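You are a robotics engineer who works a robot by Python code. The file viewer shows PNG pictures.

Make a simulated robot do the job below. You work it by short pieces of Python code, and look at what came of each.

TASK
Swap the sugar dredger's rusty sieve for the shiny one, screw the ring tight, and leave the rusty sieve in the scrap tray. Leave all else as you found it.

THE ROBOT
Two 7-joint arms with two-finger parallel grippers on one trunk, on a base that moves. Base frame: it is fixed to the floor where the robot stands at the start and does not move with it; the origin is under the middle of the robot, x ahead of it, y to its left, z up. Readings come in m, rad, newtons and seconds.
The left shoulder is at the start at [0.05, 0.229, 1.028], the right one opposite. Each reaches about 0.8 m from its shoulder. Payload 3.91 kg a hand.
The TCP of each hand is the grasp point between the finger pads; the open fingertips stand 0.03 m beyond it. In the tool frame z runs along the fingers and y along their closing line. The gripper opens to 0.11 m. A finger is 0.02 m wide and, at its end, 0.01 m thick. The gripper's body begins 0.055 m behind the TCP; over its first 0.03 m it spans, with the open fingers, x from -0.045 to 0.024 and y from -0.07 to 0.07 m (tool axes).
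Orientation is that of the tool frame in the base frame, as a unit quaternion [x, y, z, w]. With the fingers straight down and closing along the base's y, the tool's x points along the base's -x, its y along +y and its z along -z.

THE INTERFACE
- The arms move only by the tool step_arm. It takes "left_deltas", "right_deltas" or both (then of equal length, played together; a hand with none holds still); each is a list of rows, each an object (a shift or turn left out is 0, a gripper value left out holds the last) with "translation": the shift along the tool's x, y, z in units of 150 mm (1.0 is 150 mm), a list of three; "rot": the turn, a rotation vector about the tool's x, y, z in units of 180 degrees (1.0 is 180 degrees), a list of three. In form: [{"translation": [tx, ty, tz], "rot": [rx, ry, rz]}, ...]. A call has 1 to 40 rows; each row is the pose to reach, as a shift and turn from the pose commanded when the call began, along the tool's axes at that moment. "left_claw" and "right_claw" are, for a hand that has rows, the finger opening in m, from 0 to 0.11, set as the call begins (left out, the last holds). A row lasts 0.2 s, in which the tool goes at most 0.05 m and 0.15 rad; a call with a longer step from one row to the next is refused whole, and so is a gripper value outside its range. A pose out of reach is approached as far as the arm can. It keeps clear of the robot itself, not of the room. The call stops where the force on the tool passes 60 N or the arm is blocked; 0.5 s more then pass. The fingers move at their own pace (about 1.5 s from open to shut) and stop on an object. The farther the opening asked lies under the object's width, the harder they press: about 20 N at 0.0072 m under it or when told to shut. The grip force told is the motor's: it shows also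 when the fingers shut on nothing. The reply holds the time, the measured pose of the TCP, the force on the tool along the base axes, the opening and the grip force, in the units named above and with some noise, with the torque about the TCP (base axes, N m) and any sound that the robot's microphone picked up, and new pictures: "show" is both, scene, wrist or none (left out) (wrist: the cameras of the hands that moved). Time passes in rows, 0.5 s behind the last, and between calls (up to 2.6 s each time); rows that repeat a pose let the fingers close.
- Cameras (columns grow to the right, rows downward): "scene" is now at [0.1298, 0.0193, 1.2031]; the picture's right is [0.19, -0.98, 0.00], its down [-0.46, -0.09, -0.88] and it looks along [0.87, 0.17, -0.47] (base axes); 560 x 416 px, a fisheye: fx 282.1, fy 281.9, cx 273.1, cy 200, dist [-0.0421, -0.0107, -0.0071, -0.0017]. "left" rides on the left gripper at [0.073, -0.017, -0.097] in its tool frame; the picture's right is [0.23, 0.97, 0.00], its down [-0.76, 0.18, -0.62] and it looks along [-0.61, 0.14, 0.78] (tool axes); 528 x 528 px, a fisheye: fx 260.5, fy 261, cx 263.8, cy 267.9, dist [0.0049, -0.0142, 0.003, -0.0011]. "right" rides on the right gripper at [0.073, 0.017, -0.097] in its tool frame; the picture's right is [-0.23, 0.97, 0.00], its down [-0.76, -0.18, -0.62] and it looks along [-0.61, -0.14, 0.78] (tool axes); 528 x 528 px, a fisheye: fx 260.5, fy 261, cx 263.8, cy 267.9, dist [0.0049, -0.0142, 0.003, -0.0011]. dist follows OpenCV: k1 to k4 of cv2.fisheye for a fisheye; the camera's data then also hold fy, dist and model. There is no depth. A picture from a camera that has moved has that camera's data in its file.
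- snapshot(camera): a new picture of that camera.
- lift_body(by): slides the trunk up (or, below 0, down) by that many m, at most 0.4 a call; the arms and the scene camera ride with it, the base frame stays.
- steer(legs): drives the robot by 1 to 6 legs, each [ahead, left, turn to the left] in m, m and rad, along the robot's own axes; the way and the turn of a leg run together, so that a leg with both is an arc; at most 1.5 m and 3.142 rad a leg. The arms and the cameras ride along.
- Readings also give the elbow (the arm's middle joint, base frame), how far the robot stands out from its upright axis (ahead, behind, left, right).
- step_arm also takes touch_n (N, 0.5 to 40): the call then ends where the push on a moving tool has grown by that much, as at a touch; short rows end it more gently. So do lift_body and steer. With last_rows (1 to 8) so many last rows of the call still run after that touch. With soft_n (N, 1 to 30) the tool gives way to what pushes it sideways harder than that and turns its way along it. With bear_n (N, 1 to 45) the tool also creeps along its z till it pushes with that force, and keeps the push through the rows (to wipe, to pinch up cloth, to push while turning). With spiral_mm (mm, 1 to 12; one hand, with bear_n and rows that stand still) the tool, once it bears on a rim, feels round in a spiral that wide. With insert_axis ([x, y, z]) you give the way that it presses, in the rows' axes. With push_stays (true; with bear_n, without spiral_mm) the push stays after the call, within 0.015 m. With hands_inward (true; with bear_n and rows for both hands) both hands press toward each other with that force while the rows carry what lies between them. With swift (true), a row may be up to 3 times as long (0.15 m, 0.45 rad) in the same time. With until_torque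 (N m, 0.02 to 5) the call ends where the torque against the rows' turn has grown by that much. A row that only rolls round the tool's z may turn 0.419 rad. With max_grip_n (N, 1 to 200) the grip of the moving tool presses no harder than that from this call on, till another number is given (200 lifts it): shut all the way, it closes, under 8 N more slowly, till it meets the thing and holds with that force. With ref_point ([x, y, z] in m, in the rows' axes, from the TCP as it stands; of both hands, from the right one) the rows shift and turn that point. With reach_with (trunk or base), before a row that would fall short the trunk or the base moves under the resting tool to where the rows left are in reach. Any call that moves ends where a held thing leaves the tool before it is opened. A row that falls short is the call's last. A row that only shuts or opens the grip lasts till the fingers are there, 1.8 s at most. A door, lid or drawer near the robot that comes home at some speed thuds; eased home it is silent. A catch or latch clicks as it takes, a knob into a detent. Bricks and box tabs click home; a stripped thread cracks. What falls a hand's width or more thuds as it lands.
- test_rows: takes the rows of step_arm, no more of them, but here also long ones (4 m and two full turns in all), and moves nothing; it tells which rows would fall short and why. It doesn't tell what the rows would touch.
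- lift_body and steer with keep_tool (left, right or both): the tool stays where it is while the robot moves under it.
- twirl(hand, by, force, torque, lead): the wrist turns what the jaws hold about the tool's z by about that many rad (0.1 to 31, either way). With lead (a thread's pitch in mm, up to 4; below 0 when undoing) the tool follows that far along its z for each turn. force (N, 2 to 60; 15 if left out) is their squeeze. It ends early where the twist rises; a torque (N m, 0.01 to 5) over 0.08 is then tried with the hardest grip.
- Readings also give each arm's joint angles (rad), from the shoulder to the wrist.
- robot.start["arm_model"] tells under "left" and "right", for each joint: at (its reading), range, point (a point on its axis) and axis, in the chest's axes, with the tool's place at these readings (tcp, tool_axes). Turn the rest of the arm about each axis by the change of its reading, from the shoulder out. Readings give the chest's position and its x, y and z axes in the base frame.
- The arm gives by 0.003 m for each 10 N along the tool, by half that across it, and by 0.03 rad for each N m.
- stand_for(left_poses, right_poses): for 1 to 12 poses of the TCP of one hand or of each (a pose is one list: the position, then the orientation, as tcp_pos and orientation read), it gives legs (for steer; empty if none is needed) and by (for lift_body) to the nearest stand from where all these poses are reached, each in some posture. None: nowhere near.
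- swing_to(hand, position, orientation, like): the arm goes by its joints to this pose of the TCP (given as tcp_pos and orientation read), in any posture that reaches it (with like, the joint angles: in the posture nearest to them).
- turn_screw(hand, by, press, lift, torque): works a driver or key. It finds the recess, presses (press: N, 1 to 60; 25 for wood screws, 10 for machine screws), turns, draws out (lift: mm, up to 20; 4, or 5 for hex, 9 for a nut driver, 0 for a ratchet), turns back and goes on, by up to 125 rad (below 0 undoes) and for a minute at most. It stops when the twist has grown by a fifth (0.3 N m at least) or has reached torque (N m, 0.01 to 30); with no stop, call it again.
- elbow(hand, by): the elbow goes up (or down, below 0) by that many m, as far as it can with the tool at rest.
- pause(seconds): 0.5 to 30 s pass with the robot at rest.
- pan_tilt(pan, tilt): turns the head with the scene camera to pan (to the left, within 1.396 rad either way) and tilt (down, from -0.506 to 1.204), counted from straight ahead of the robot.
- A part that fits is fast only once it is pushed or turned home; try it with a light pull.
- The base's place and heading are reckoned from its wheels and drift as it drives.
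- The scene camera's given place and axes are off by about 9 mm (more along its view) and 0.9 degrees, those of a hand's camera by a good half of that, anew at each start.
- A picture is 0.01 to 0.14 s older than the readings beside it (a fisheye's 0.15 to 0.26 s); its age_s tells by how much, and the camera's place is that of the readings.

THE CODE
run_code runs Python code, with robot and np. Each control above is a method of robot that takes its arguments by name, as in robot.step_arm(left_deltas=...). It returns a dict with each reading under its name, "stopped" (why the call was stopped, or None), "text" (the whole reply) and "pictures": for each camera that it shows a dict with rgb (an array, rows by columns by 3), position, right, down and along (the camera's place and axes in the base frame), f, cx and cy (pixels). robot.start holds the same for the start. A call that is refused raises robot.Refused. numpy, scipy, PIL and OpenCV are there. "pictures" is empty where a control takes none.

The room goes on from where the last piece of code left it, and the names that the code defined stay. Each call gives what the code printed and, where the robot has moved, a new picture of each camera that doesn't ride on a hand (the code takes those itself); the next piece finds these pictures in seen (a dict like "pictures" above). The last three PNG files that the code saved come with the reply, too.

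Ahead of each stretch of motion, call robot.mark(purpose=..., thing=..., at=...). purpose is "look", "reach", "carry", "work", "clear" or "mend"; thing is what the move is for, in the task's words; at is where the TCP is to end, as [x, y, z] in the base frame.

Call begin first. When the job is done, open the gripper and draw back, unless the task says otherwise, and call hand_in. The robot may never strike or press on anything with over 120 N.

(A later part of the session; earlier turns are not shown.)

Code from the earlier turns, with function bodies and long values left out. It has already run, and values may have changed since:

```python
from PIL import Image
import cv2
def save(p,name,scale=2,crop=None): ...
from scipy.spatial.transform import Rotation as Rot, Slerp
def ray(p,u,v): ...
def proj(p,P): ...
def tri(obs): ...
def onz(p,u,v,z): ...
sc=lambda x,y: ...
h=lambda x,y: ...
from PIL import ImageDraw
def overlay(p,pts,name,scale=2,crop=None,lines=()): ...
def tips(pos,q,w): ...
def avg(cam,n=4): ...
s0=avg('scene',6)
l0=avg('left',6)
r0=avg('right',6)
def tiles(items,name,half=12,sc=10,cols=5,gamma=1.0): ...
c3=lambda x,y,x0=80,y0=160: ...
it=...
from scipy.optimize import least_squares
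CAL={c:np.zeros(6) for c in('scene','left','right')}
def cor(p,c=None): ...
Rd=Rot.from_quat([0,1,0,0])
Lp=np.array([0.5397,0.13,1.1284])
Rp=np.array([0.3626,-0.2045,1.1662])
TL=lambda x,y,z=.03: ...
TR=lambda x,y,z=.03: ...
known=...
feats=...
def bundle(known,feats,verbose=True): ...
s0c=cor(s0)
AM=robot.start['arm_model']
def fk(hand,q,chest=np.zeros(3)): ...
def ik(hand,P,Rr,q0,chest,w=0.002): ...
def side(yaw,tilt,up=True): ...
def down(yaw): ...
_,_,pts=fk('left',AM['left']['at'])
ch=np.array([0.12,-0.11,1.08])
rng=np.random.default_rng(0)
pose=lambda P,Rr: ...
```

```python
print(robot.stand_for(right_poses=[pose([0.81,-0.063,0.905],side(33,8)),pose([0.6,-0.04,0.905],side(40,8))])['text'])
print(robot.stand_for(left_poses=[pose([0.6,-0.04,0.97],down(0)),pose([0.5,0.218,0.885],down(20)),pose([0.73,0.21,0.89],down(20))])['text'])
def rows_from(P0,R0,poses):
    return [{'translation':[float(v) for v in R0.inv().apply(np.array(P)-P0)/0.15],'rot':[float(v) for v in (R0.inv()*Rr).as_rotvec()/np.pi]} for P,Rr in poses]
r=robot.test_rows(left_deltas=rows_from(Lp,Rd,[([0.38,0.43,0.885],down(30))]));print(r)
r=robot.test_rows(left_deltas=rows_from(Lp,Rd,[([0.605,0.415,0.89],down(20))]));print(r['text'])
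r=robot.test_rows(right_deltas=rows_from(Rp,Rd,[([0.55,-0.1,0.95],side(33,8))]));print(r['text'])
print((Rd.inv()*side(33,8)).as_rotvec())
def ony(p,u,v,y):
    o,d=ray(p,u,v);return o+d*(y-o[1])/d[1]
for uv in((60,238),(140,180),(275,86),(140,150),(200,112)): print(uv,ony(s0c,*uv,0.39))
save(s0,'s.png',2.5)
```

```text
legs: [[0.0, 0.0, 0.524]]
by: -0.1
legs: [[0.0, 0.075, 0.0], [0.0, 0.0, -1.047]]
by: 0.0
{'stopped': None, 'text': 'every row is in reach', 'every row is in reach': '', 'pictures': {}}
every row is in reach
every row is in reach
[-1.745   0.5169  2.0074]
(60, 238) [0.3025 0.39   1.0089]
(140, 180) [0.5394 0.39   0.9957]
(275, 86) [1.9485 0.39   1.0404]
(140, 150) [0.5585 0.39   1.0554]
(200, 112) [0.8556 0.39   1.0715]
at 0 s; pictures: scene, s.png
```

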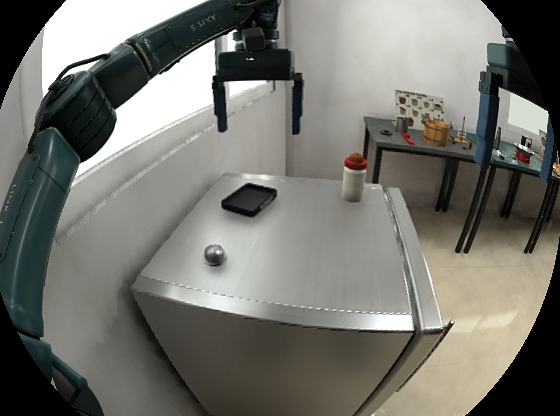

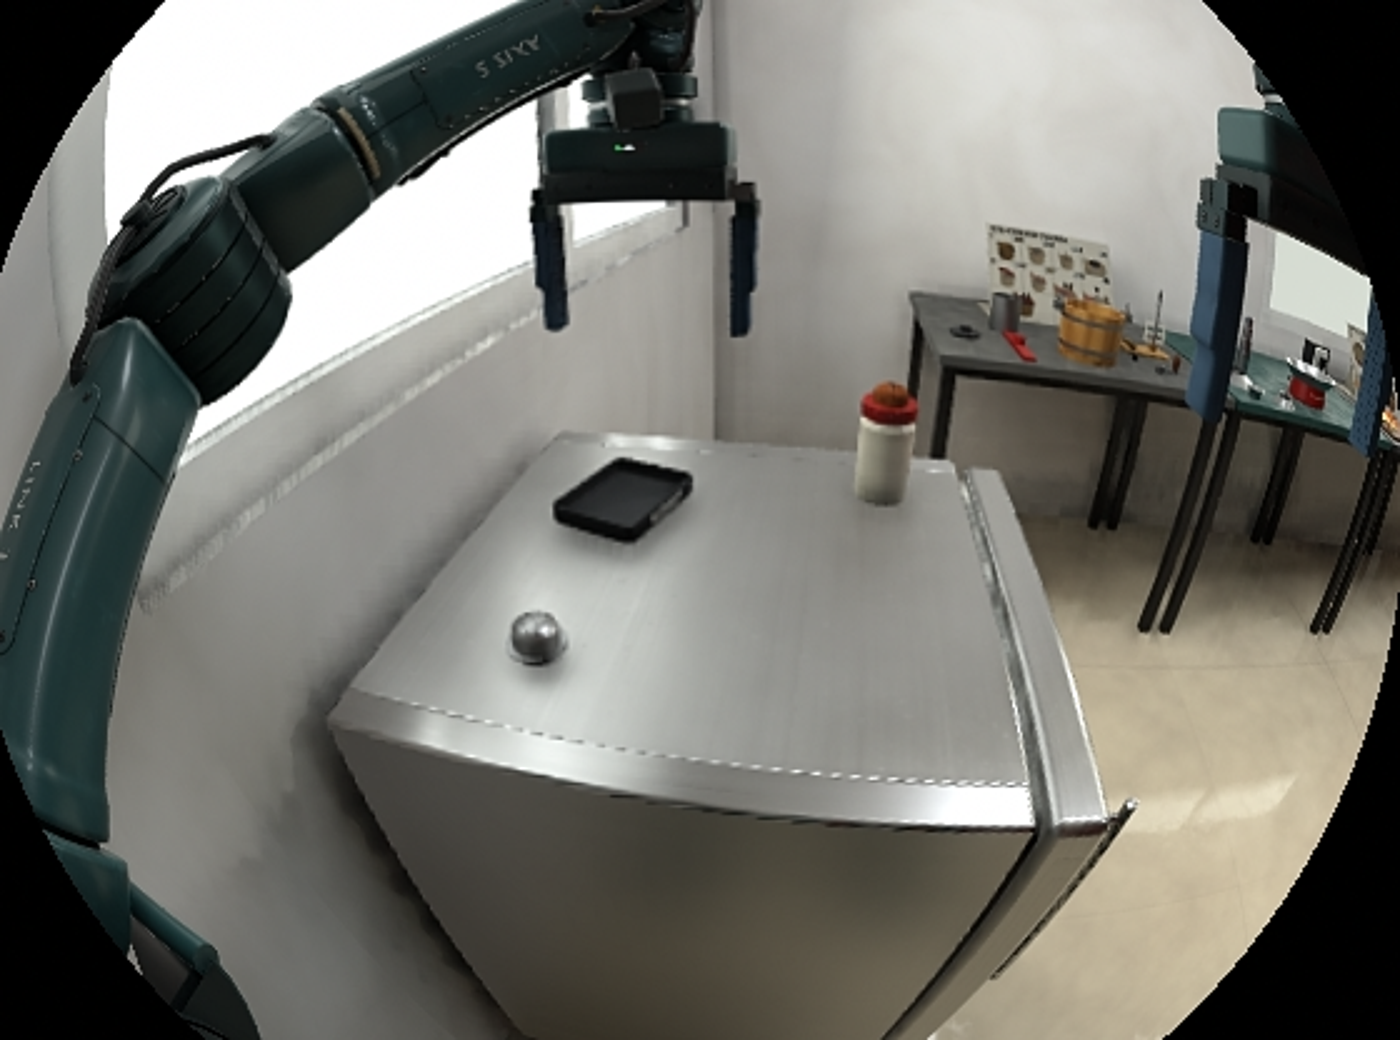

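```python
robot.mark(purpose='reach',thing='sugar dredger',at=[0.517,-0.412,1.166])
last=robot.steer(legs=[[0.11,-0.265,0.14]])
print(last['text'])
s1=avg('scene');l1=avg('left');r1=avg('right')
save(l1,'l.png');save(r1,'r.png')
```

```text
t: 8.2
left_tcp_pos: [0.6008, 0.0166, 1.127]
left_orientation: [-0.047, 0.999, 0.0, 0.0]
left_contact_force: [-0.3, -0.2, 0.2]
left_wrist_torque: [0.0, 0.03, 0.03]
left_gripper_width: 0.1102
left_grip_force: 0.1
left_joint angles: [2.105, 0.22, -1.573, 0.799, -1.257, 2.011, -2.492]
left_elbow: [0.3625, 0.141, 1.1853]
right_tcp_pos: [0.4562, -0.3339, 1.1658]
right_orientation: [-0.045, 0.999, 0.0, 0.0]
right_contact_force: [0.7, 0.7, -0.2]
right_wrist_torque: [0.0, 0.01, -0.01]
right_gripper_width: 0.11
right_grip_force: 0.2
right_joint angles: [2.456, 0.728, -1.681, 1.6, -0.859, 2.011, -2.142]
right_elbow: [0.321, -0.5611, 1.2165]
trunk travel left (down, up): [-0.248, 0.255]
robot x, y, heading: [0.0754, -0.1645, 0.094]
stands out: [0.588, 0.295, 0.338, 0.486]
chest position: [0.0754, -0.1636, 1.0287]
chest axes: [[0.9957, 0.093, -0.0001], [-0.093, 0.9957, 0.0006], [0.0002, -0.0006, 1.0]]
head pan, tilt: [0.188, 0.492]
stops so far: 1
stopped in leg 1: the robot was blocked (base on something outside, ahead, 0.04 m up); the commanded pose is now the measured one
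at 8 s; pictures: scene, l.png, r.png
```

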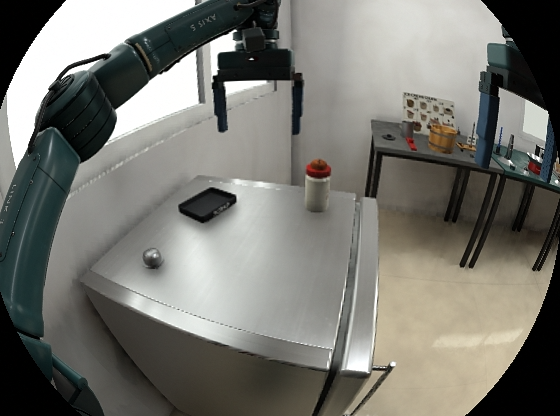

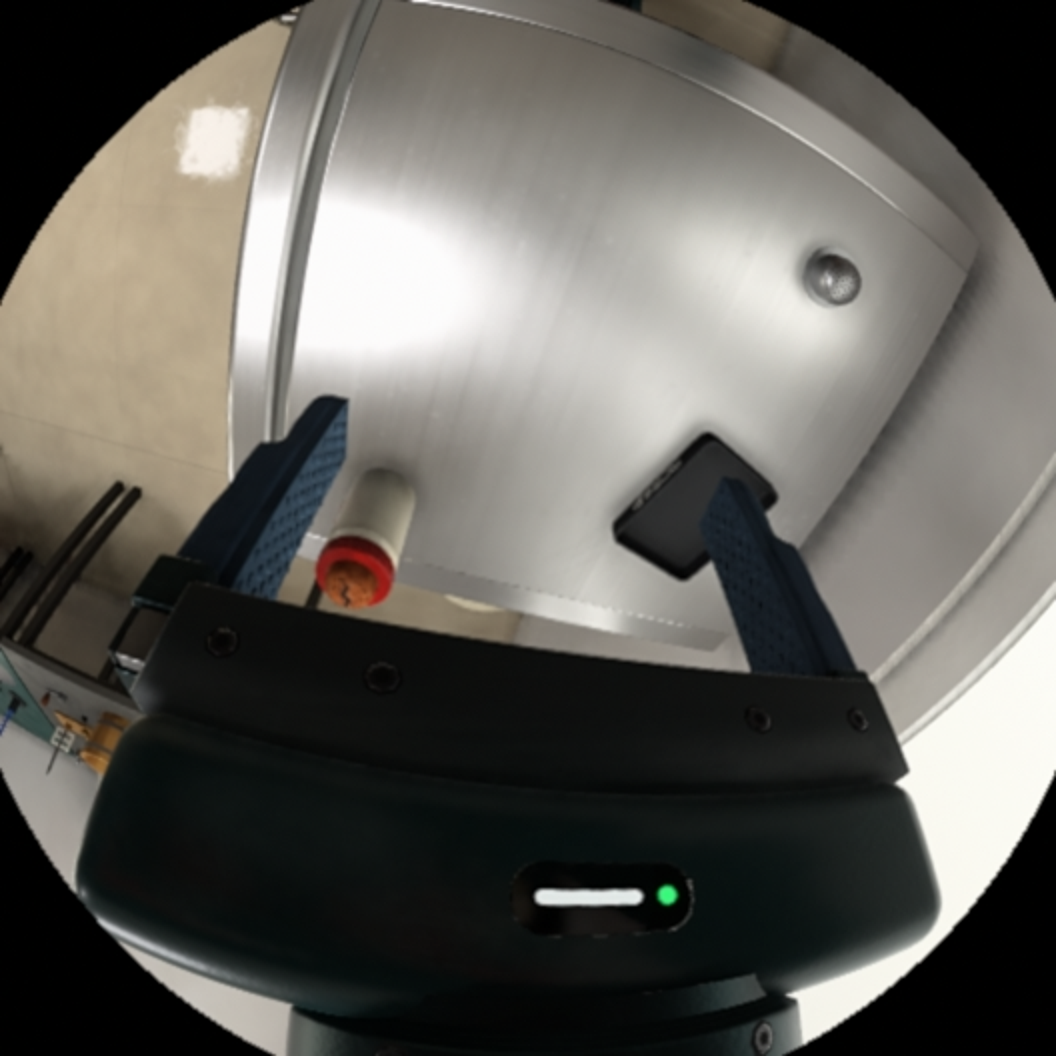

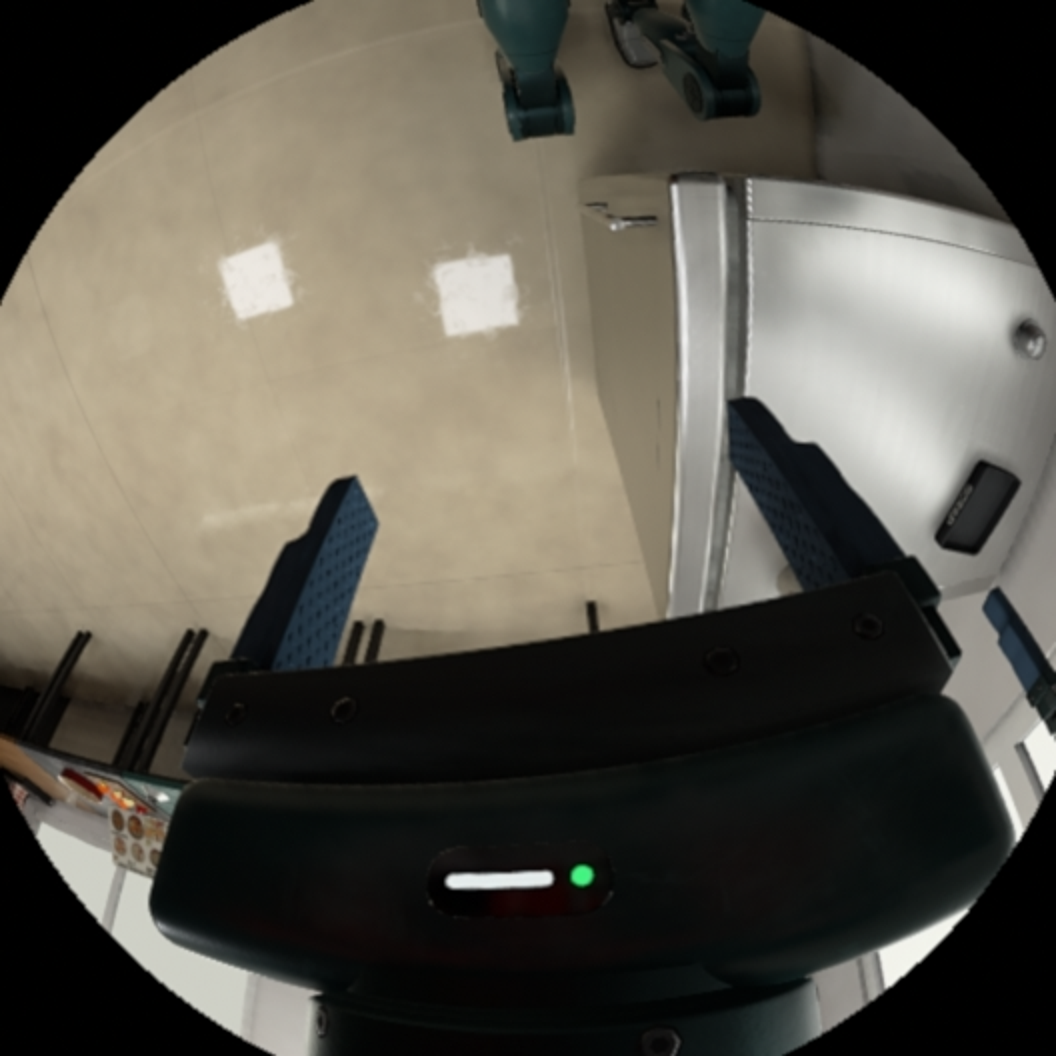

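```python
s1c,l1c,r1c=cor(s1),cor(l1),cor(r1)
print('sieve',tri([(s1c,151.5,256.5),(l1c,*h(834,279)),(r1c,*h(1030,339))]))
print('nr2',tri([(s1c,334,349.5),(r1c,*h(748,217))]))
print('dome',tri([(s1c,318,165),(l1c,*h(351,583))]))
save(l1,'l.png',10,(145,225,225,315));save(s1,'s.png',12,(290,150,350,220));save(s1,'s2.png',12,(170,178,250,230))
```

```text
sieve (array([0.5005, 0.2187, 0.8647]), [0.002, 0.0013, 0.0018])
nr2 (array([ 0.4138, -0.1557,  0.8522]), [0.0, 0.0])
dome (array([ 0.8065, -0.0536,  0.9696]), [0.001, 0.001])
at 8 s; pictures: l.png, s.png, s2.png
```

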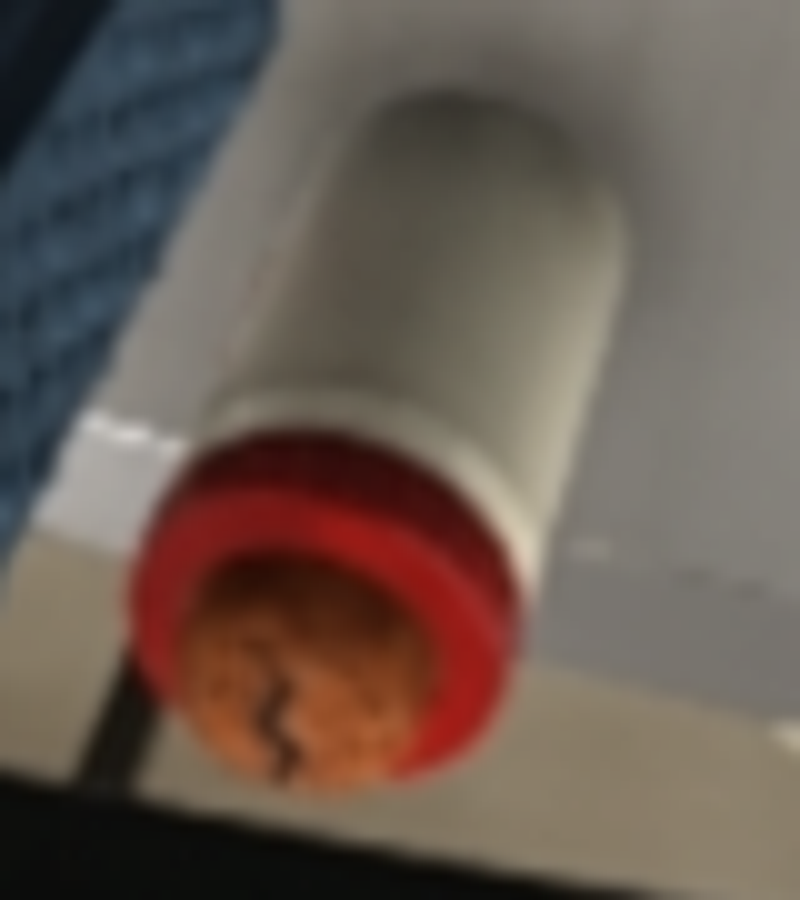

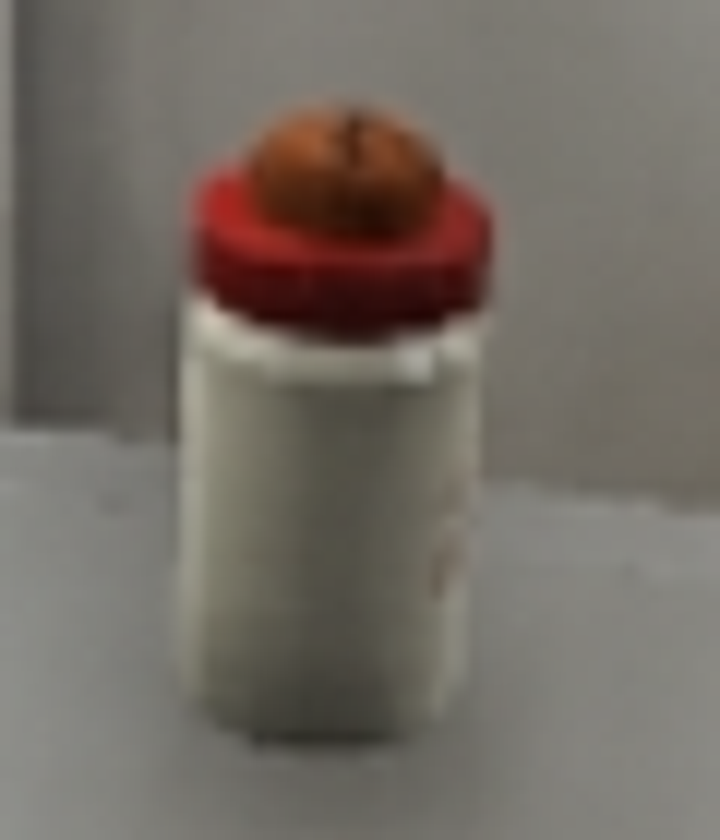

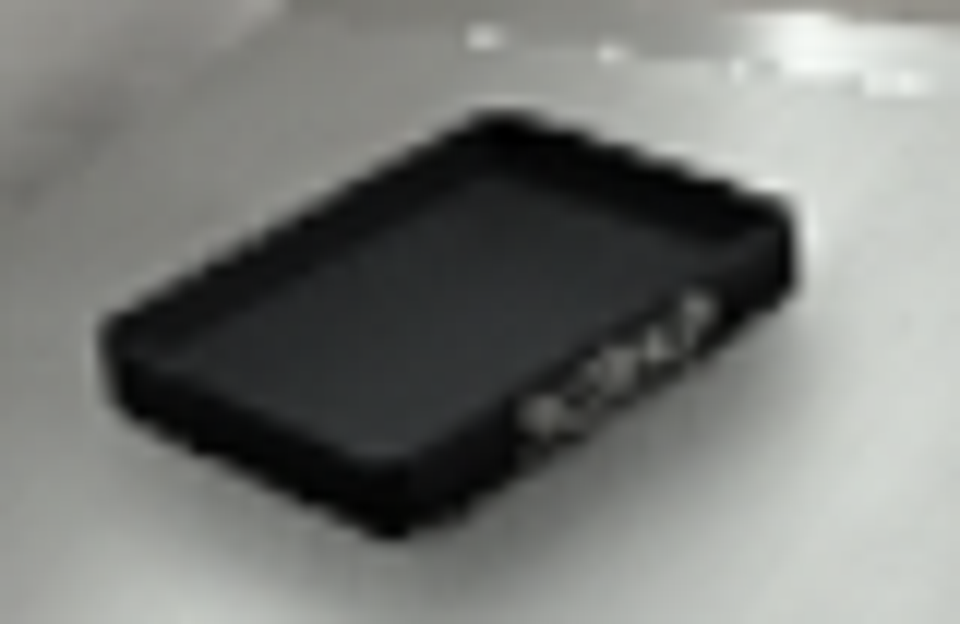

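```python
def circ(c,r,z,n=48):
    a=np.linspace(0,2*np.pi,n+1);return np.c_[c[0]+r*np.cos(a),c[1]+r*np.sin(a),np.full(n+1,z)]
J0=np.array([0.809,-0.055]);ZT=0.852
m=[circ(J0,.030,ZT+.003),circ(J0,.030,0.937),circ(J0,.0305,0.947),circ(J0,.0305,0.962),circ(J0,.019,0.968)]
overlay(l1c,[],'l.png',10,(145,225,225,315),m);overlay(s1c,[],'s.png',12,(290,150,350,220),m)
def state(r,hand): return np.array(r[hand+'_tcp_pos']),Rot.from_quat(r[hand+'_orientation'])
def chest(r): return np.array(r['chest position']),Rot.from_matrix(np.array(r['chest axes']).T)
def fkw(r,hand,q=None):
    c,Rc=chest(r);p,R_,pts=fk(hand,r[hand+'_joint angles'] if q is None else q);return c+Rc.apply(p),Rc*R_,c+Rc.apply(pts)
for hd in('left','right'): print(state(last,hd)[0],fkw(last,hd)[0])
from scipy.interpolate import CubicSpline,PchipInterpolator
def path(way,vmax=0.04,wmax=0.13,ease=True,nmin=2):
    Ps=np.array([w[0] for w in way],float);Rs=Rot.concatenate([w[1] for w in way])
    seg=[max(np.linalg.norm(Ps[i+1]-Ps[i])/vmax,(Rs[i].inv()*Rs[i+1]).magnitude()/wmax,1e-3) for i in range(len(way)-1)]
    T=np.r_[0,np.cumsum(seg)];sp=PchipInterpolator(T,Ps) if len(way)>2 else (lambda t:Ps[0]+np.outer(t/T[-1],Ps[1]-Ps[0]));sl=Slerp(T,Rs)
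    n=max(nmin,int(np.ceil(T[-1])))
    while True:
        w=np.ones(n)
        if ease and n>=5: w[0]=.55;w[-1]=.35;w[-2]=.7
        t=np.clip(np.r_[0,np.cumsum(w)]/w.sum()*T[-1],0,T[-1]);P=sp(t);R_=sl(t)
        if np.linalg.norm(np.diff(P,axis=0),axis=1).max()<=min(vmax*1.15,.048) and (R_[:-1].inv()*R_[1:]).magnitude().max()<=min(wmax*1.1,.147): break
        n+=1
    return [(P[i],R_[i]) for i in range(1,n+1)]
def simulate(r,hand,poses,every=3):
    c,Rc=chest(r);q=np.array(r[hand+'_joint angles'])
    for i,(P,R_) in enumerate(poses):
        q,e=ik(hand,Rc.inv().apply(P-c),Rc.inv()*R_,q,np.zeros(3))
        if i%every==0 or i==len(poses)-1: print(i,P.round(3),round(e,4),q.round(2),fkw(r,hand,q)[2][3].round(2))
CMD={hd:state(last,hd) for hd in('left','right')}
RS=side(35,8);zs=RS.apply([0,0,1])
G0=np.r_[J0,ZT+0.052]-0.008*zs
pre=G0-0.10*zs+[0,0,0.01]
pp=path([CMD['right'],(pre-0.05*zs+[0,0,0.025],RS),(pre,RS)])
print(len(pp));simulate(last,'right',pp)
print(robot.test_rows(right_deltas=rows_from(*CMD['right'],pp))['text'])
```

```text
[0.6008 0.0166 1.127 ] [0.6007 0.0159 1.128 ]
[ 0.4562 -0.3339  1.1658] [ 0.4559 -0.3341  1.1659]
23
0 [ 0.456 -0.334  1.166] 0.0 [ 2.45  0.75 -1.69  1.6  -0.83  1.99 -2.09] [ 0.32 -0.57  1.21]
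3 [ 0.465 -0.326  1.157] 0.0 [ 2.43  0.85 -1.71  1.61 -0.72  1.8  -1.82] [ 0.31 -0.59  1.19]
6 [ 0.485 -0.308  1.138] 0.0 [ 2.37  0.96 -1.75  1.7  -0.68  1.51 -1.58] [ 0.31 -0.62  1.17]
9 [ 0.516 -0.281  1.109] 0.0 [ 2.3   1.04 -1.8   1.82 -0.71  1.14 -1.33] [ 0.3  -0.63  1.14]
12 [ 0.554 -0.248  1.073] 0.0 [ 2.23  1.06 -1.91  1.95 -0.82  0.67 -1.04] [ 0.31 -0.63  1.13]
15 [ 0.6   -0.21   1.032] 0.0 [ 2.37  0.84 -2.34  2.   -0.89  0.03 -0.65] [ 0.33 -0.59  1.17]
18 [ 0.651 -0.168  0.987] 0.0 [ 2.28  0.49 -2.51  1.93 -0.45 -0.54 -0.63] [ 0.38 -0.5   1.2 ]
21 [ 0.71  -0.124  0.938] 0.0 [ 2.03  0.27 -2.44  1.65 -0.29 -0.7  -0.57] [ 0.43 -0.43  1.15]
22 [ 0.721 -0.116  0.929] 0.0 [ 1.99  0.25 -2.43  1.58 -0.3  -0.68 -0.56] [ 0.43 -0.42  1.14]
every row is in reach
at 8 s; pictures: scene, l.png, s.png
```

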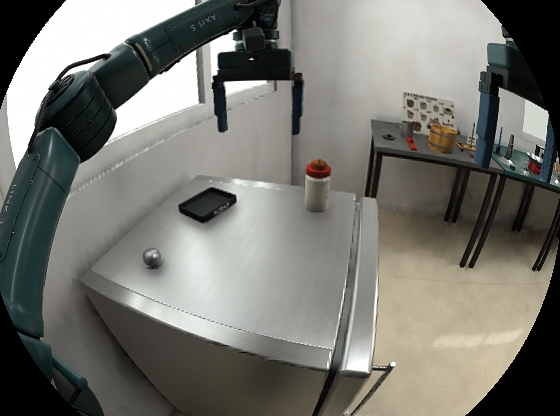

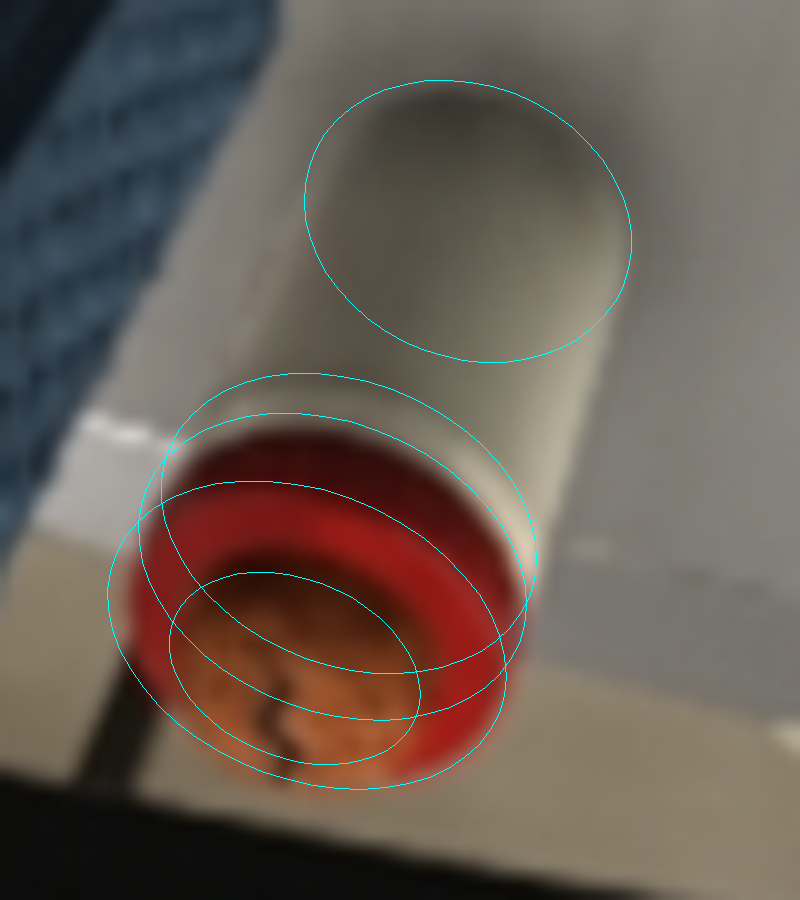

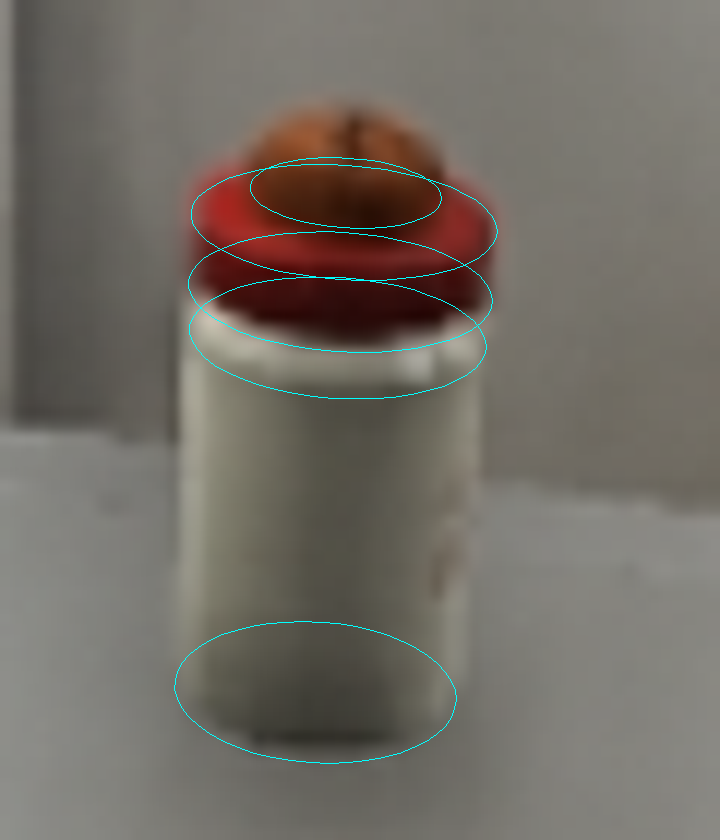

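```python
def brief(r,hand):
    ks=['t']+[hand+'_'+k for k in('tcp_pos','orientation','contact_force','wrist_torque','gripper_width','grip_force','joint angles','elbow')]+['chest position','stopped']
    print({k.replace(hand+'_',''):r.get(k) for k in ks})
    std=('t:','left_','right_','trunk travel','robot x','stands out','chest','head pan')
    ex=[l for l in r['text'].split('\n') if not l.startswith(std) or 'mean' in l]
    if ex: print('   ',ex)
def go(hand,way,claw=None,hold=0,vmax=0.04,wmax=0.13,ease=True,**kw):
    global last
    pp=path([CMD[hand]]+[(np.array(P,float),R_) for P,R_ in way],vmax,wmax,ease,nmin=1) if way else []
    end=pp[-1] if pp else CMD[hand]
    pp=pp+[end]*hold
    a={hand+'_deltas':rows_from(*CMD[hand],pp)}
    if claw is not None: a[hand+'_claw']=claw
    last=robot.step_arm(**a,**kw)
    CMD[hand]=state(last,hand) if (last['stopped'] or 'bear_n' in kw or 'soft_n' in kw) else end
    brief(last,hand);return last
for hd in('left','right'): CMD[hd]=((state(last,hd)[0]+fkw(last,hd)[0])/2,state(last,hd)[1])
J0=np.array([0.812,-0.054])
G0=np.r_[J0,ZT+0.053]-0.008*zs
pre=G0-0.085*zs+[0,0,0.008]
robot.mark(purpose='reach',thing='sugar dredger',at=list(map(float,G0)))
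go('right',[(pre-0.05*zs+[0,0,0.022],RS),(pre,RS)])
s2=avg('scene');l2=avg('left');r2=avg('right')
m=[circ(J0,.030,ZT+.003),circ(J0,.030,0.938),circ(J0,.03,0.948),circ(J0,.03,0.963),circ(J0,.019,0.968)]
overlay(cor(r2),[],'r.png',2,None,m);save(l2,'l.png');save(s2,'s.png',4,(280,130,520,320))
```

```text
{'t': 13.3, 'tcp_pos': [0.7374, -0.1058, 0.9272], 'orientation': [0.72, 0.226, 0.625, -0.199], 'contact_force': [0.3, 0.3, 0.5], 'wrist_torque': [-0.03, 0.01, -0.01], 'gripper_width': 0.11, 'grip_force': 0.1, 'joint angles': [1.808, 0.335, -2.171, 1.492, -0.244, -0.581, -0.869], 'elbow': [0.4484, -0.4466, 1.0856], 'chest position': [0.0755, -0.1642, 1.0294], 'stopped': None}
    ["right joints allow a turn about the tool's z of: [5.585, -2.618]", 'stops so far: 1']
at 13 s; pictures: scene, r.png, l.png, s.png
```

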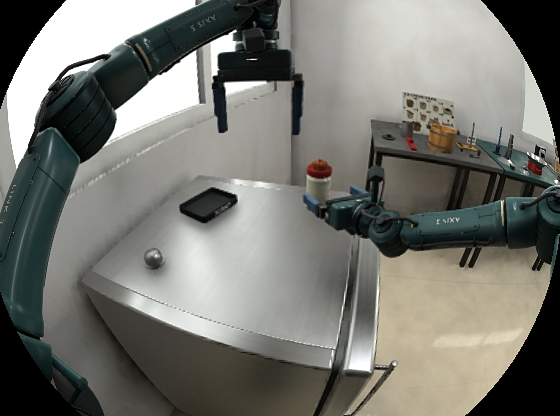

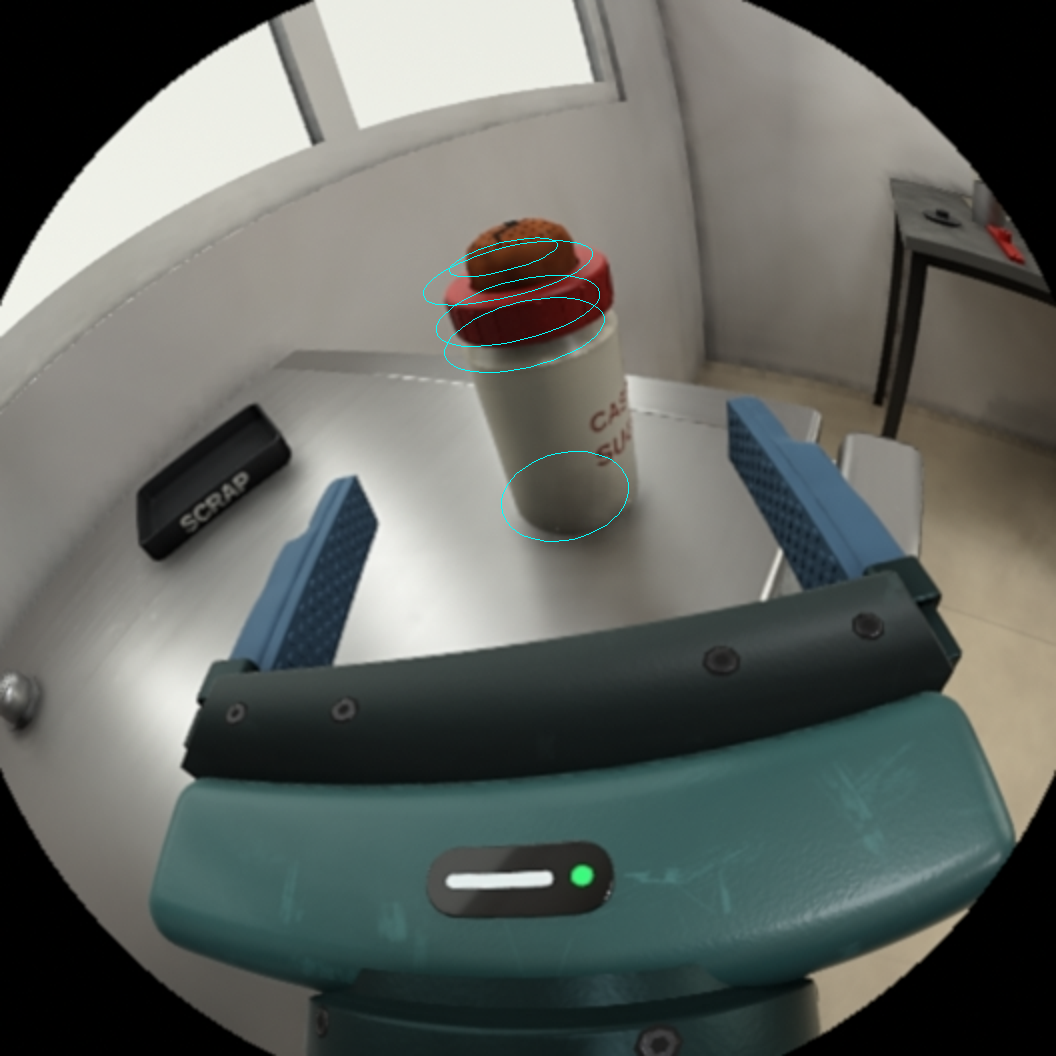

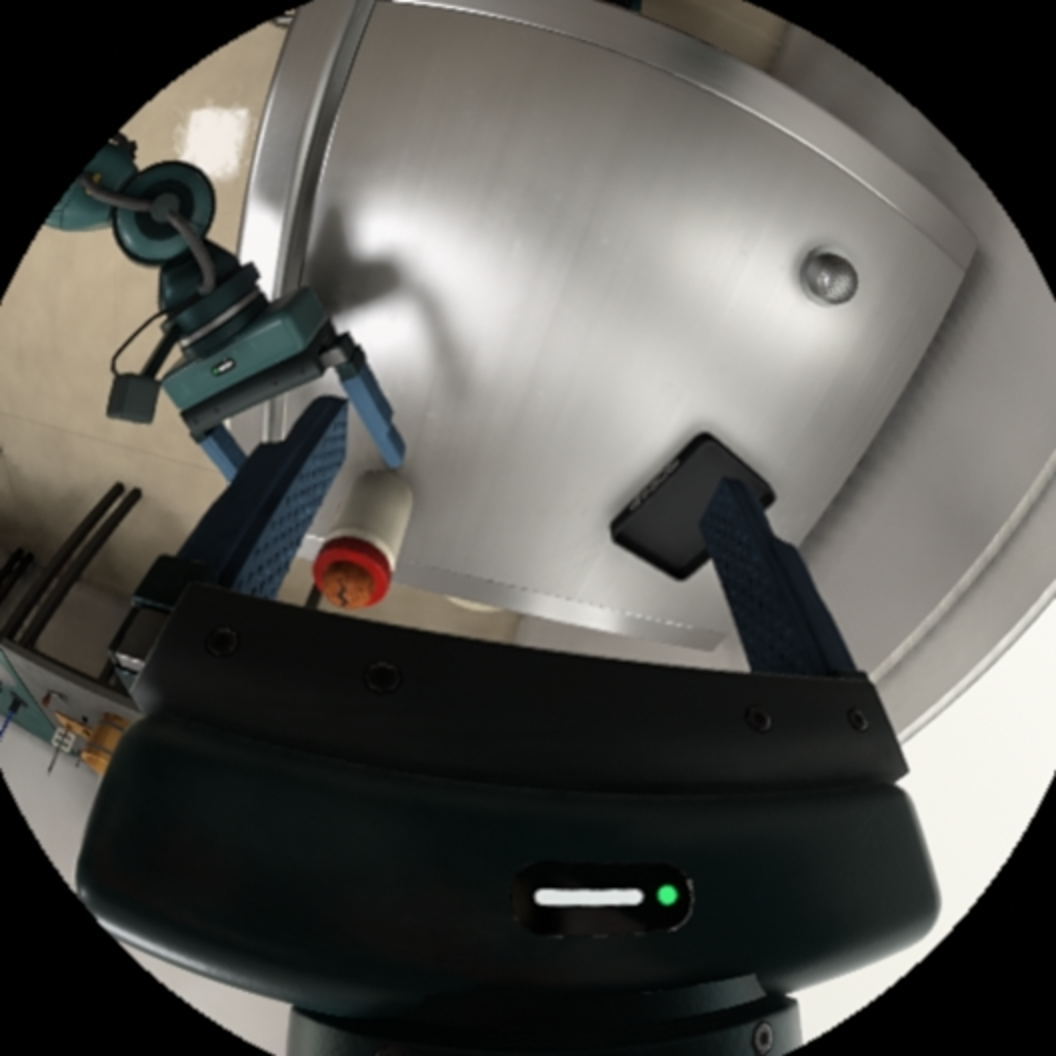

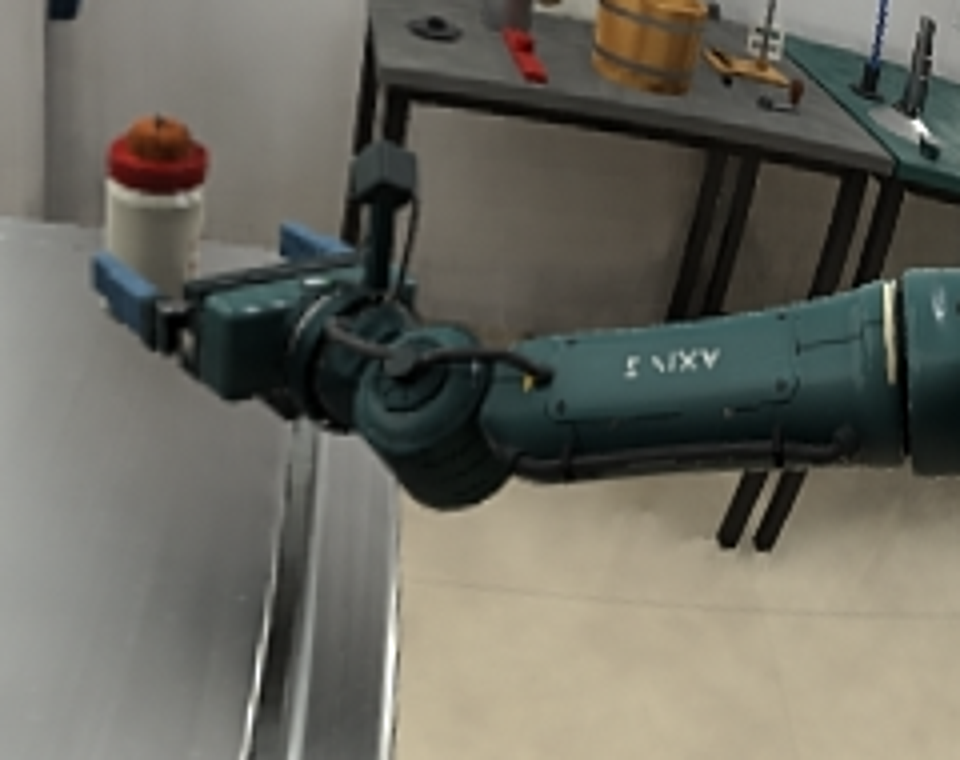

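```python
from scipy.spatial import ConvexHull
from scipy import ndimage as ndi
def redpts(p,guess,rad=70,up=4):
    u,v=proj(cor(p),guess)[0];x0,y0=int(max(0,u-rad)),int(max(0,v-rad))
    im=p['rgb'][y0:int(v+rad),x0:int(u+rad)].astype(np.float32)
    im=cv2.resize(im,None,fx=up,fy=up,interpolation=cv2.INTER_LINEAR)
    R_,G_,B_=im[...,0],im[...,1],im[...,2]
    red=(R_>1.75*G_+4)&(R_>1.6*B_+4)
    rust=red&((G_-B_)>0.13*R_)|((R_>1.35*G_)&((G_-B_)>0.16*R_))
    rust=ndi.binary_opening(rust,iterations=4)
    lab,n=ndi.label(red&~rust);k=np.argmax(np.bincount(lab.ravel())[1:])+1;mk=lab==k
    cs=cv2.findContours(mk.astype(np.uint8),cv2.RETR_EXTERNAL,cv2.CHAIN_APPROX_NONE)[0];c=max(cs,key=len)[:,0]
    hull=cv2.convexHull(c);dr=ndi.distance_transform_edt(~rust) if rust.any() else np.full(rust.shape,99)
    keep=[q for q in c if cv2.pointPolygonTest(hull,(float(q[0]),float(q[1])),True)<3 and dr[q[1],q[0]]>8]
    return (np.array(keep)[::4]+.5)/up-.5+[x0,y0]
def hulldist(pc,model,pts):
    H=ConvexHull(proj(pc,model));return (pts@H.equations[:,:2].T+H.equations[:,2]).max(1)
def showpts(p,pts,name,model=None,scale=6,pad=25):
    x0,y0=np.maximum(pts.min(0).astype(int)-pad,0);x1,y1=pts.max(0).astype(int)+pad
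    overlay(cor(p),[],name,scale,(x0,y0,x1,y1),model or [])
    im=Image.open(name);d=ImageDraw.Draw(im)
    for u,v in pts: d.ellipse([(u-x0+.5)*scale-1,(v-y0+.5)*scale-1,(u-x0+.5)*scale+1,(v-y0+.5)*scale+1],fill=(0,255,0))
    im.save(name)
ringm=lambda x:[circ(x[:2],x[3],x[2]),circ(x[:2],x[3],x[2]-x[4])]
def fitring(views,x0,fix=(0,0,0,0,0)):
    x0=np.array(x0,float)
    s=least_squares(lambda x:np.concatenate([hulldist(cor(p),np.vstack(ringm(x)),pts) for p,pts in views]+[np.array(fix)*(x-x0)*1e5]),x0,loss='soft_l1',x_scale=.001)
    return s.x,np.sqrt(np.mean(s.fun**2))
g=np.r_[J0,.955]
V2=[(p,redpts(p,g,rad)) for p,rad in((r2,70),(l2,40),(s2,25))]
x,e=fitring(V2,[*J0,.963,.03,.015]);print(x,e)
print(fitring(V2[:2],x));print(fitring(V2[:1],[*J0,.963,.03,.015],(0,0,0,1,0)))
showpts(*V2[0],'r.png',ringm(x));showpts(*V2[1],'l.png',ringm(x))
print('sieve',tri([(cor(s2),152.8,256.8),(cor(l2),*h(831,278)),(cor(r2),*h(10,698))]))
print(l1['position'],l2['position'],l1['along'],l2['along'],last['robot x, y, heading'])
```

```text
[ 0.8181 -0.0566  0.9567  0.0289  0.0126] 0.6206903109352474
(array([ 0.818 , -0.0567,  0.9567,  0.0289,  0.0126]), np.float64(0.3828664673496848))
(array([ 0.824 , -0.0522,  0.9542,  0.03  ,  0.013 ]), np.float64(0.2988151528115996))
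sieve (array([0.5028, 0.2172, 0.8643]), [0.0018, 0.0019, 0.0008])
[ 0.5299 -0.0067  1.2258] [ 0.5302 -0.0071  1.226 ] [ 0.5905  0.198  -0.7823] [ 0.5911  0.1992 -0.7816] [0.0756, -0.1646, 0.095]
at 13 s; pictures: r.png, l.png
```

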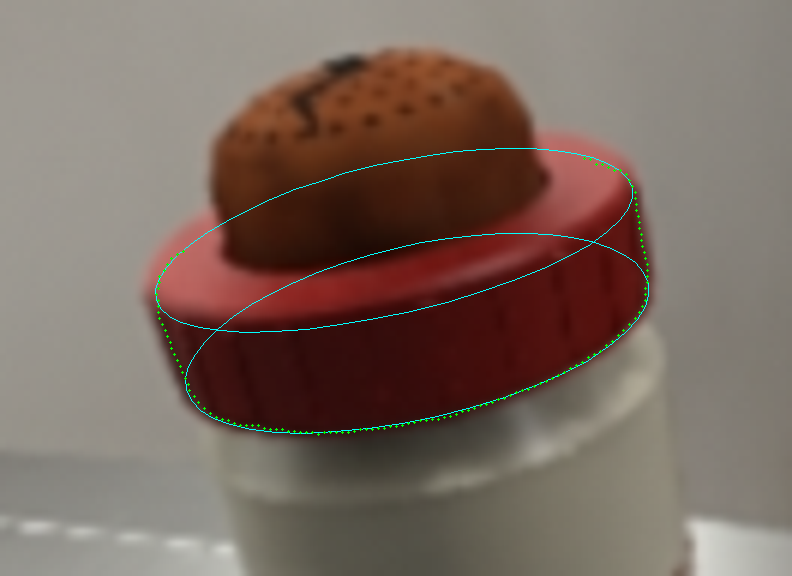

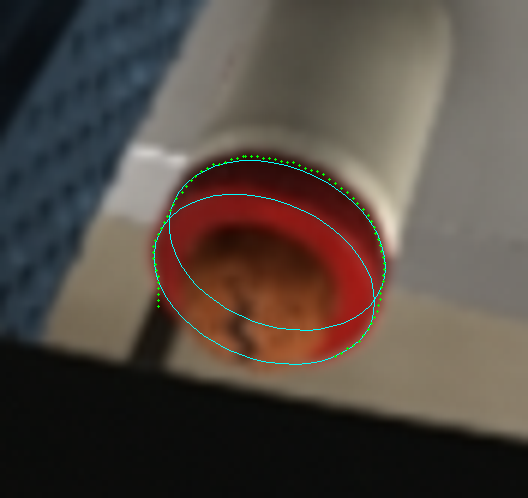

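```python
J0=np.array([0.818,-0.0567]);ZT=0.850
G0=np.r_[J0,0.903]-0.008*zs
print(robot.test_rows(right_deltas=rows_from(*CMD['right'],[(G0,RS)]))['text'])
robot.mark(purpose='reach',thing='sugar dredger',at=list(map(float,G0)))
go('right',[(G0,RS)],claw=0.084,vmax=0.02)
r3=avg('right');V=[(r3,redpts(r3,np.r_[J0,.952],110))]
x,e=fitring(V,[*J0,.957,.0289,.0126],(0,0,0,1,0));print(x,e, RS.inv().apply(np.r_[x[:2],.903]-state(last,'right')[0]))
overlay(cor(r3),[],'r.png',2,None,ringm(x)+[circ(x[:2],.03,ZT+.003)])
```

```text
every row is in reach
{'t': 14.9, 'tcp_pos': [0.8115, -0.0606, 0.9061], 'orientation': [0.72, 0.227, 0.625, -0.199], 'contact_force': [0.6, 0.2, -0.7], 'wrist_torque': [-0.02, -0.01, 0.02], 'gripper_width': 0.0839, 'grip_force': 0.0, 'joint angles': [1.607, 0.096, -2.059, 0.93, -0.377, -0.321, -0.794], 'elbow': [0.4576, -0.3696, 1.0303], 'chest position': [0.0755, -0.1641, 1.0294], 'stopped': None}
    ["right joints allow a turn about the tool's z of: [5.236, -2.793]", 'stops so far: 1']
[ 0.8193 -0.0552  0.9584  0.0289  0.0141] 0.49569592035320587 [-0.0017  0.      0.0099]
at 15 s; pictures: scene, r.png
```

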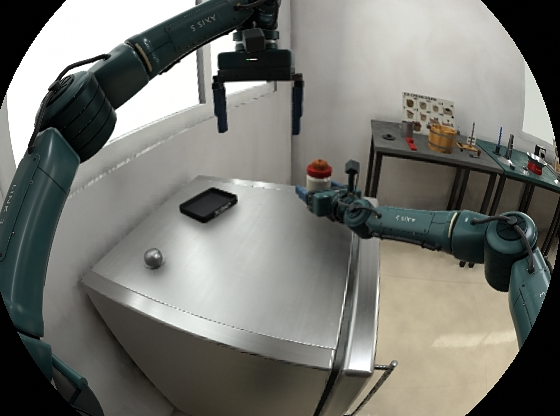

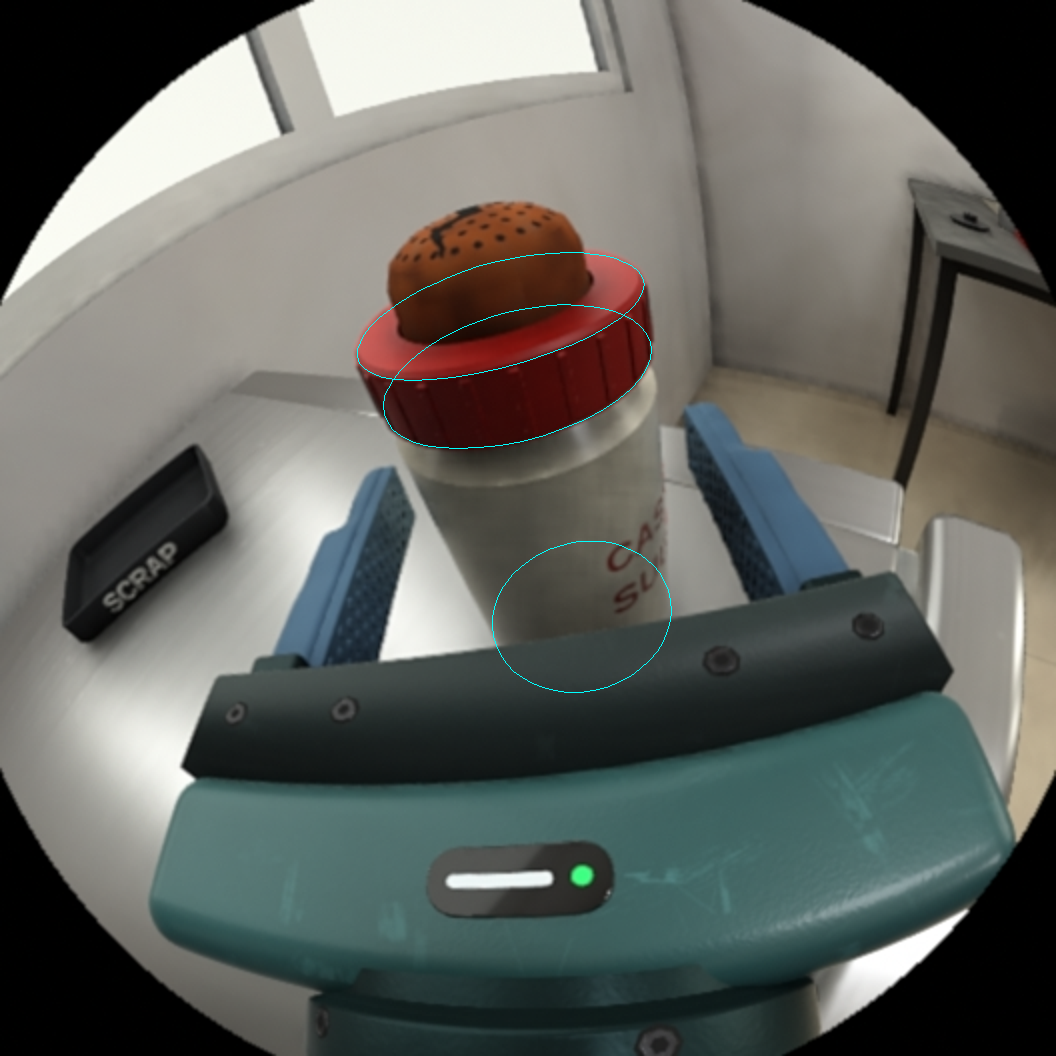

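```python
c4=lambda x,y:(280+x/4-.5,130+y/4-.5)
P2=np.array([0.7374,-0.1058,0.9272])
X,e=tri([(cor(s2),*c4(384,175)),(cor(l2),*h(132,398))]);print(X,e,RS.inv().apply(X-P2))
Xc=state(last,'right')[0]+(X-P2);print('cam box centre: radial',np.linalg.norm(Xc[:2]-J0),'z',Xc[2])
print('box size',46/2/260*np.linalg.norm(X-l2['position']))
Pl,Rl=CMD['left']
for uv in((216,51),(294,50),(216,80),(292,79)):
    o,d=ray(s0c,*uv);Q=o+d*(0.5397-0.02-o[0])/d[0];print(Rd.inv().apply(Q-Lp))
```

```text
[ 0.6638 -0.1786  1.0245] [0.0005, 0.0005] [ 0.0822  0.0174 -0.1146]
cam box centre: radial 0.11092427376716517 z 1.0034352598677874
box size 0.02621763975461693
[ 0.02    0.0561 -0.1038]
[ 0.02   -0.0606 -0.0996]
[ 0.02    0.058  -0.0573]
[ 0.02   -0.0576 -0.0562]
at 15 s; pictures: none, as the robot has not moved
```

```python
go('right',[],claw=0.0,hold=1)
Gm=state(last,'right')[0]
if 0.05<last['right_gripper_width']<0.066:
    W=np.array([0.575,-0.05]);RW=side(42,8);zw=RW.apply([0,0,1])
    GW=np.r_[W,0.903]-0.008*zw
    robot.mark(purpose='carry',thing='sugar dredger',at=list(map(float,GW)))
    up=np.array([0,0,1.])
    go('right',[(G0+0.05*(GW-G0)+0.018*up,RS),(G0+0.93*(GW-G0)+0.018*up,RW),(GW+0.005*up,RW)],vmax=0.028)
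    go('right',[(GW-0.003*up,RW)],vmax=0.002,ease=False,touch_n=3)
s4=avg('scene');l4=avg('left');r4=avg('right')
save(l4,'l.png');save(r4,'r.png')
```

```text
{'t': 16.0, 'tcp_pos': [0.8114, -0.0605, 0.9058], 'orientation': [0.72, 0.226, 0.625, -0.198], 'contact_force': [-0.2, -0.1, -0.2], 'wrist_torque': [-0.01, 0.02, -0.01], 'gripper_width': 0.0598, 'grip_force': 19.6, 'joint angles': [1.607, 0.096, -2.058, 0.93, -0.379, -0.323, -0.796], 'elbow': [0.4576, -0.3696, 1.0303], 'chest position': [0.0755, -0.1641, 1.0294], 'stopped': None}
    ['left_mean force: [0.04, -0.07, 0.0]', 'right_mean force: [-0.09, 0.29, 0.0]', "right joints allow a turn about the tool's z of: [5.236, -2.793]", 'stops so far: 1']
{'t': 18.7, 'tcp_pos': [0.5695, -0.0542, 0.9103], 'orientation': [0.706, 0.272, 0.61, -0.236], 'contact_force': [1.1, -0.2, -1.9], 'wrist_torque': [0.0, 0.01, -0.02], 'gripper_width': 0.0598, 'grip_force': 20.3, 'joint angles': [1.862, 0.286, -2.187, 2.009, -0.178, -1.002, -0.955], 'elbow': [0.4447, -0.4307, 1.1051], 'chest position': [0.076, -0.1635, 1.0275], 'stopped': None}
    ["right joints allow a turn about the tool's z of: [4.887, -2.618]", 'stops so far: 1']
{'t': 20.1, 'tcp_pos': [0.5681, -0.0539, 0.9047], 'orientation': [0.705, 0.271, 0.611, -0.236], 'contact_force': [0.2, 0.2, -0.6], 'wrist_torque': [0.06, -0.03, 0.04], 'gripper_width': 0.0598, 'grip_force': 19.8, 'joint angles': [1.854, 0.276, -2.199, 2.004, -0.194, -1.012, -0.939], 'elbow': [0.4455, -0.4257, 1.1024], 'chest position': [0.0779, -0.1633, 1.0283], 'stopped': "stopped in row 5 (right hand): the force on the tool changed by as much as was asked; the commanded pose now lies on the row's line, as far along as the tool got"}
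    ["right joints allow a turn about the tool's z of: [4.887, -2.618]", 'stops so far: 1', "stopped in row 5 (right hand): the force on the tool changed by as much as was asked; the commanded pose now lies on the row's line, as far along as the tool got"]
at 20 s; pictures: scene, l.png, r.png
```

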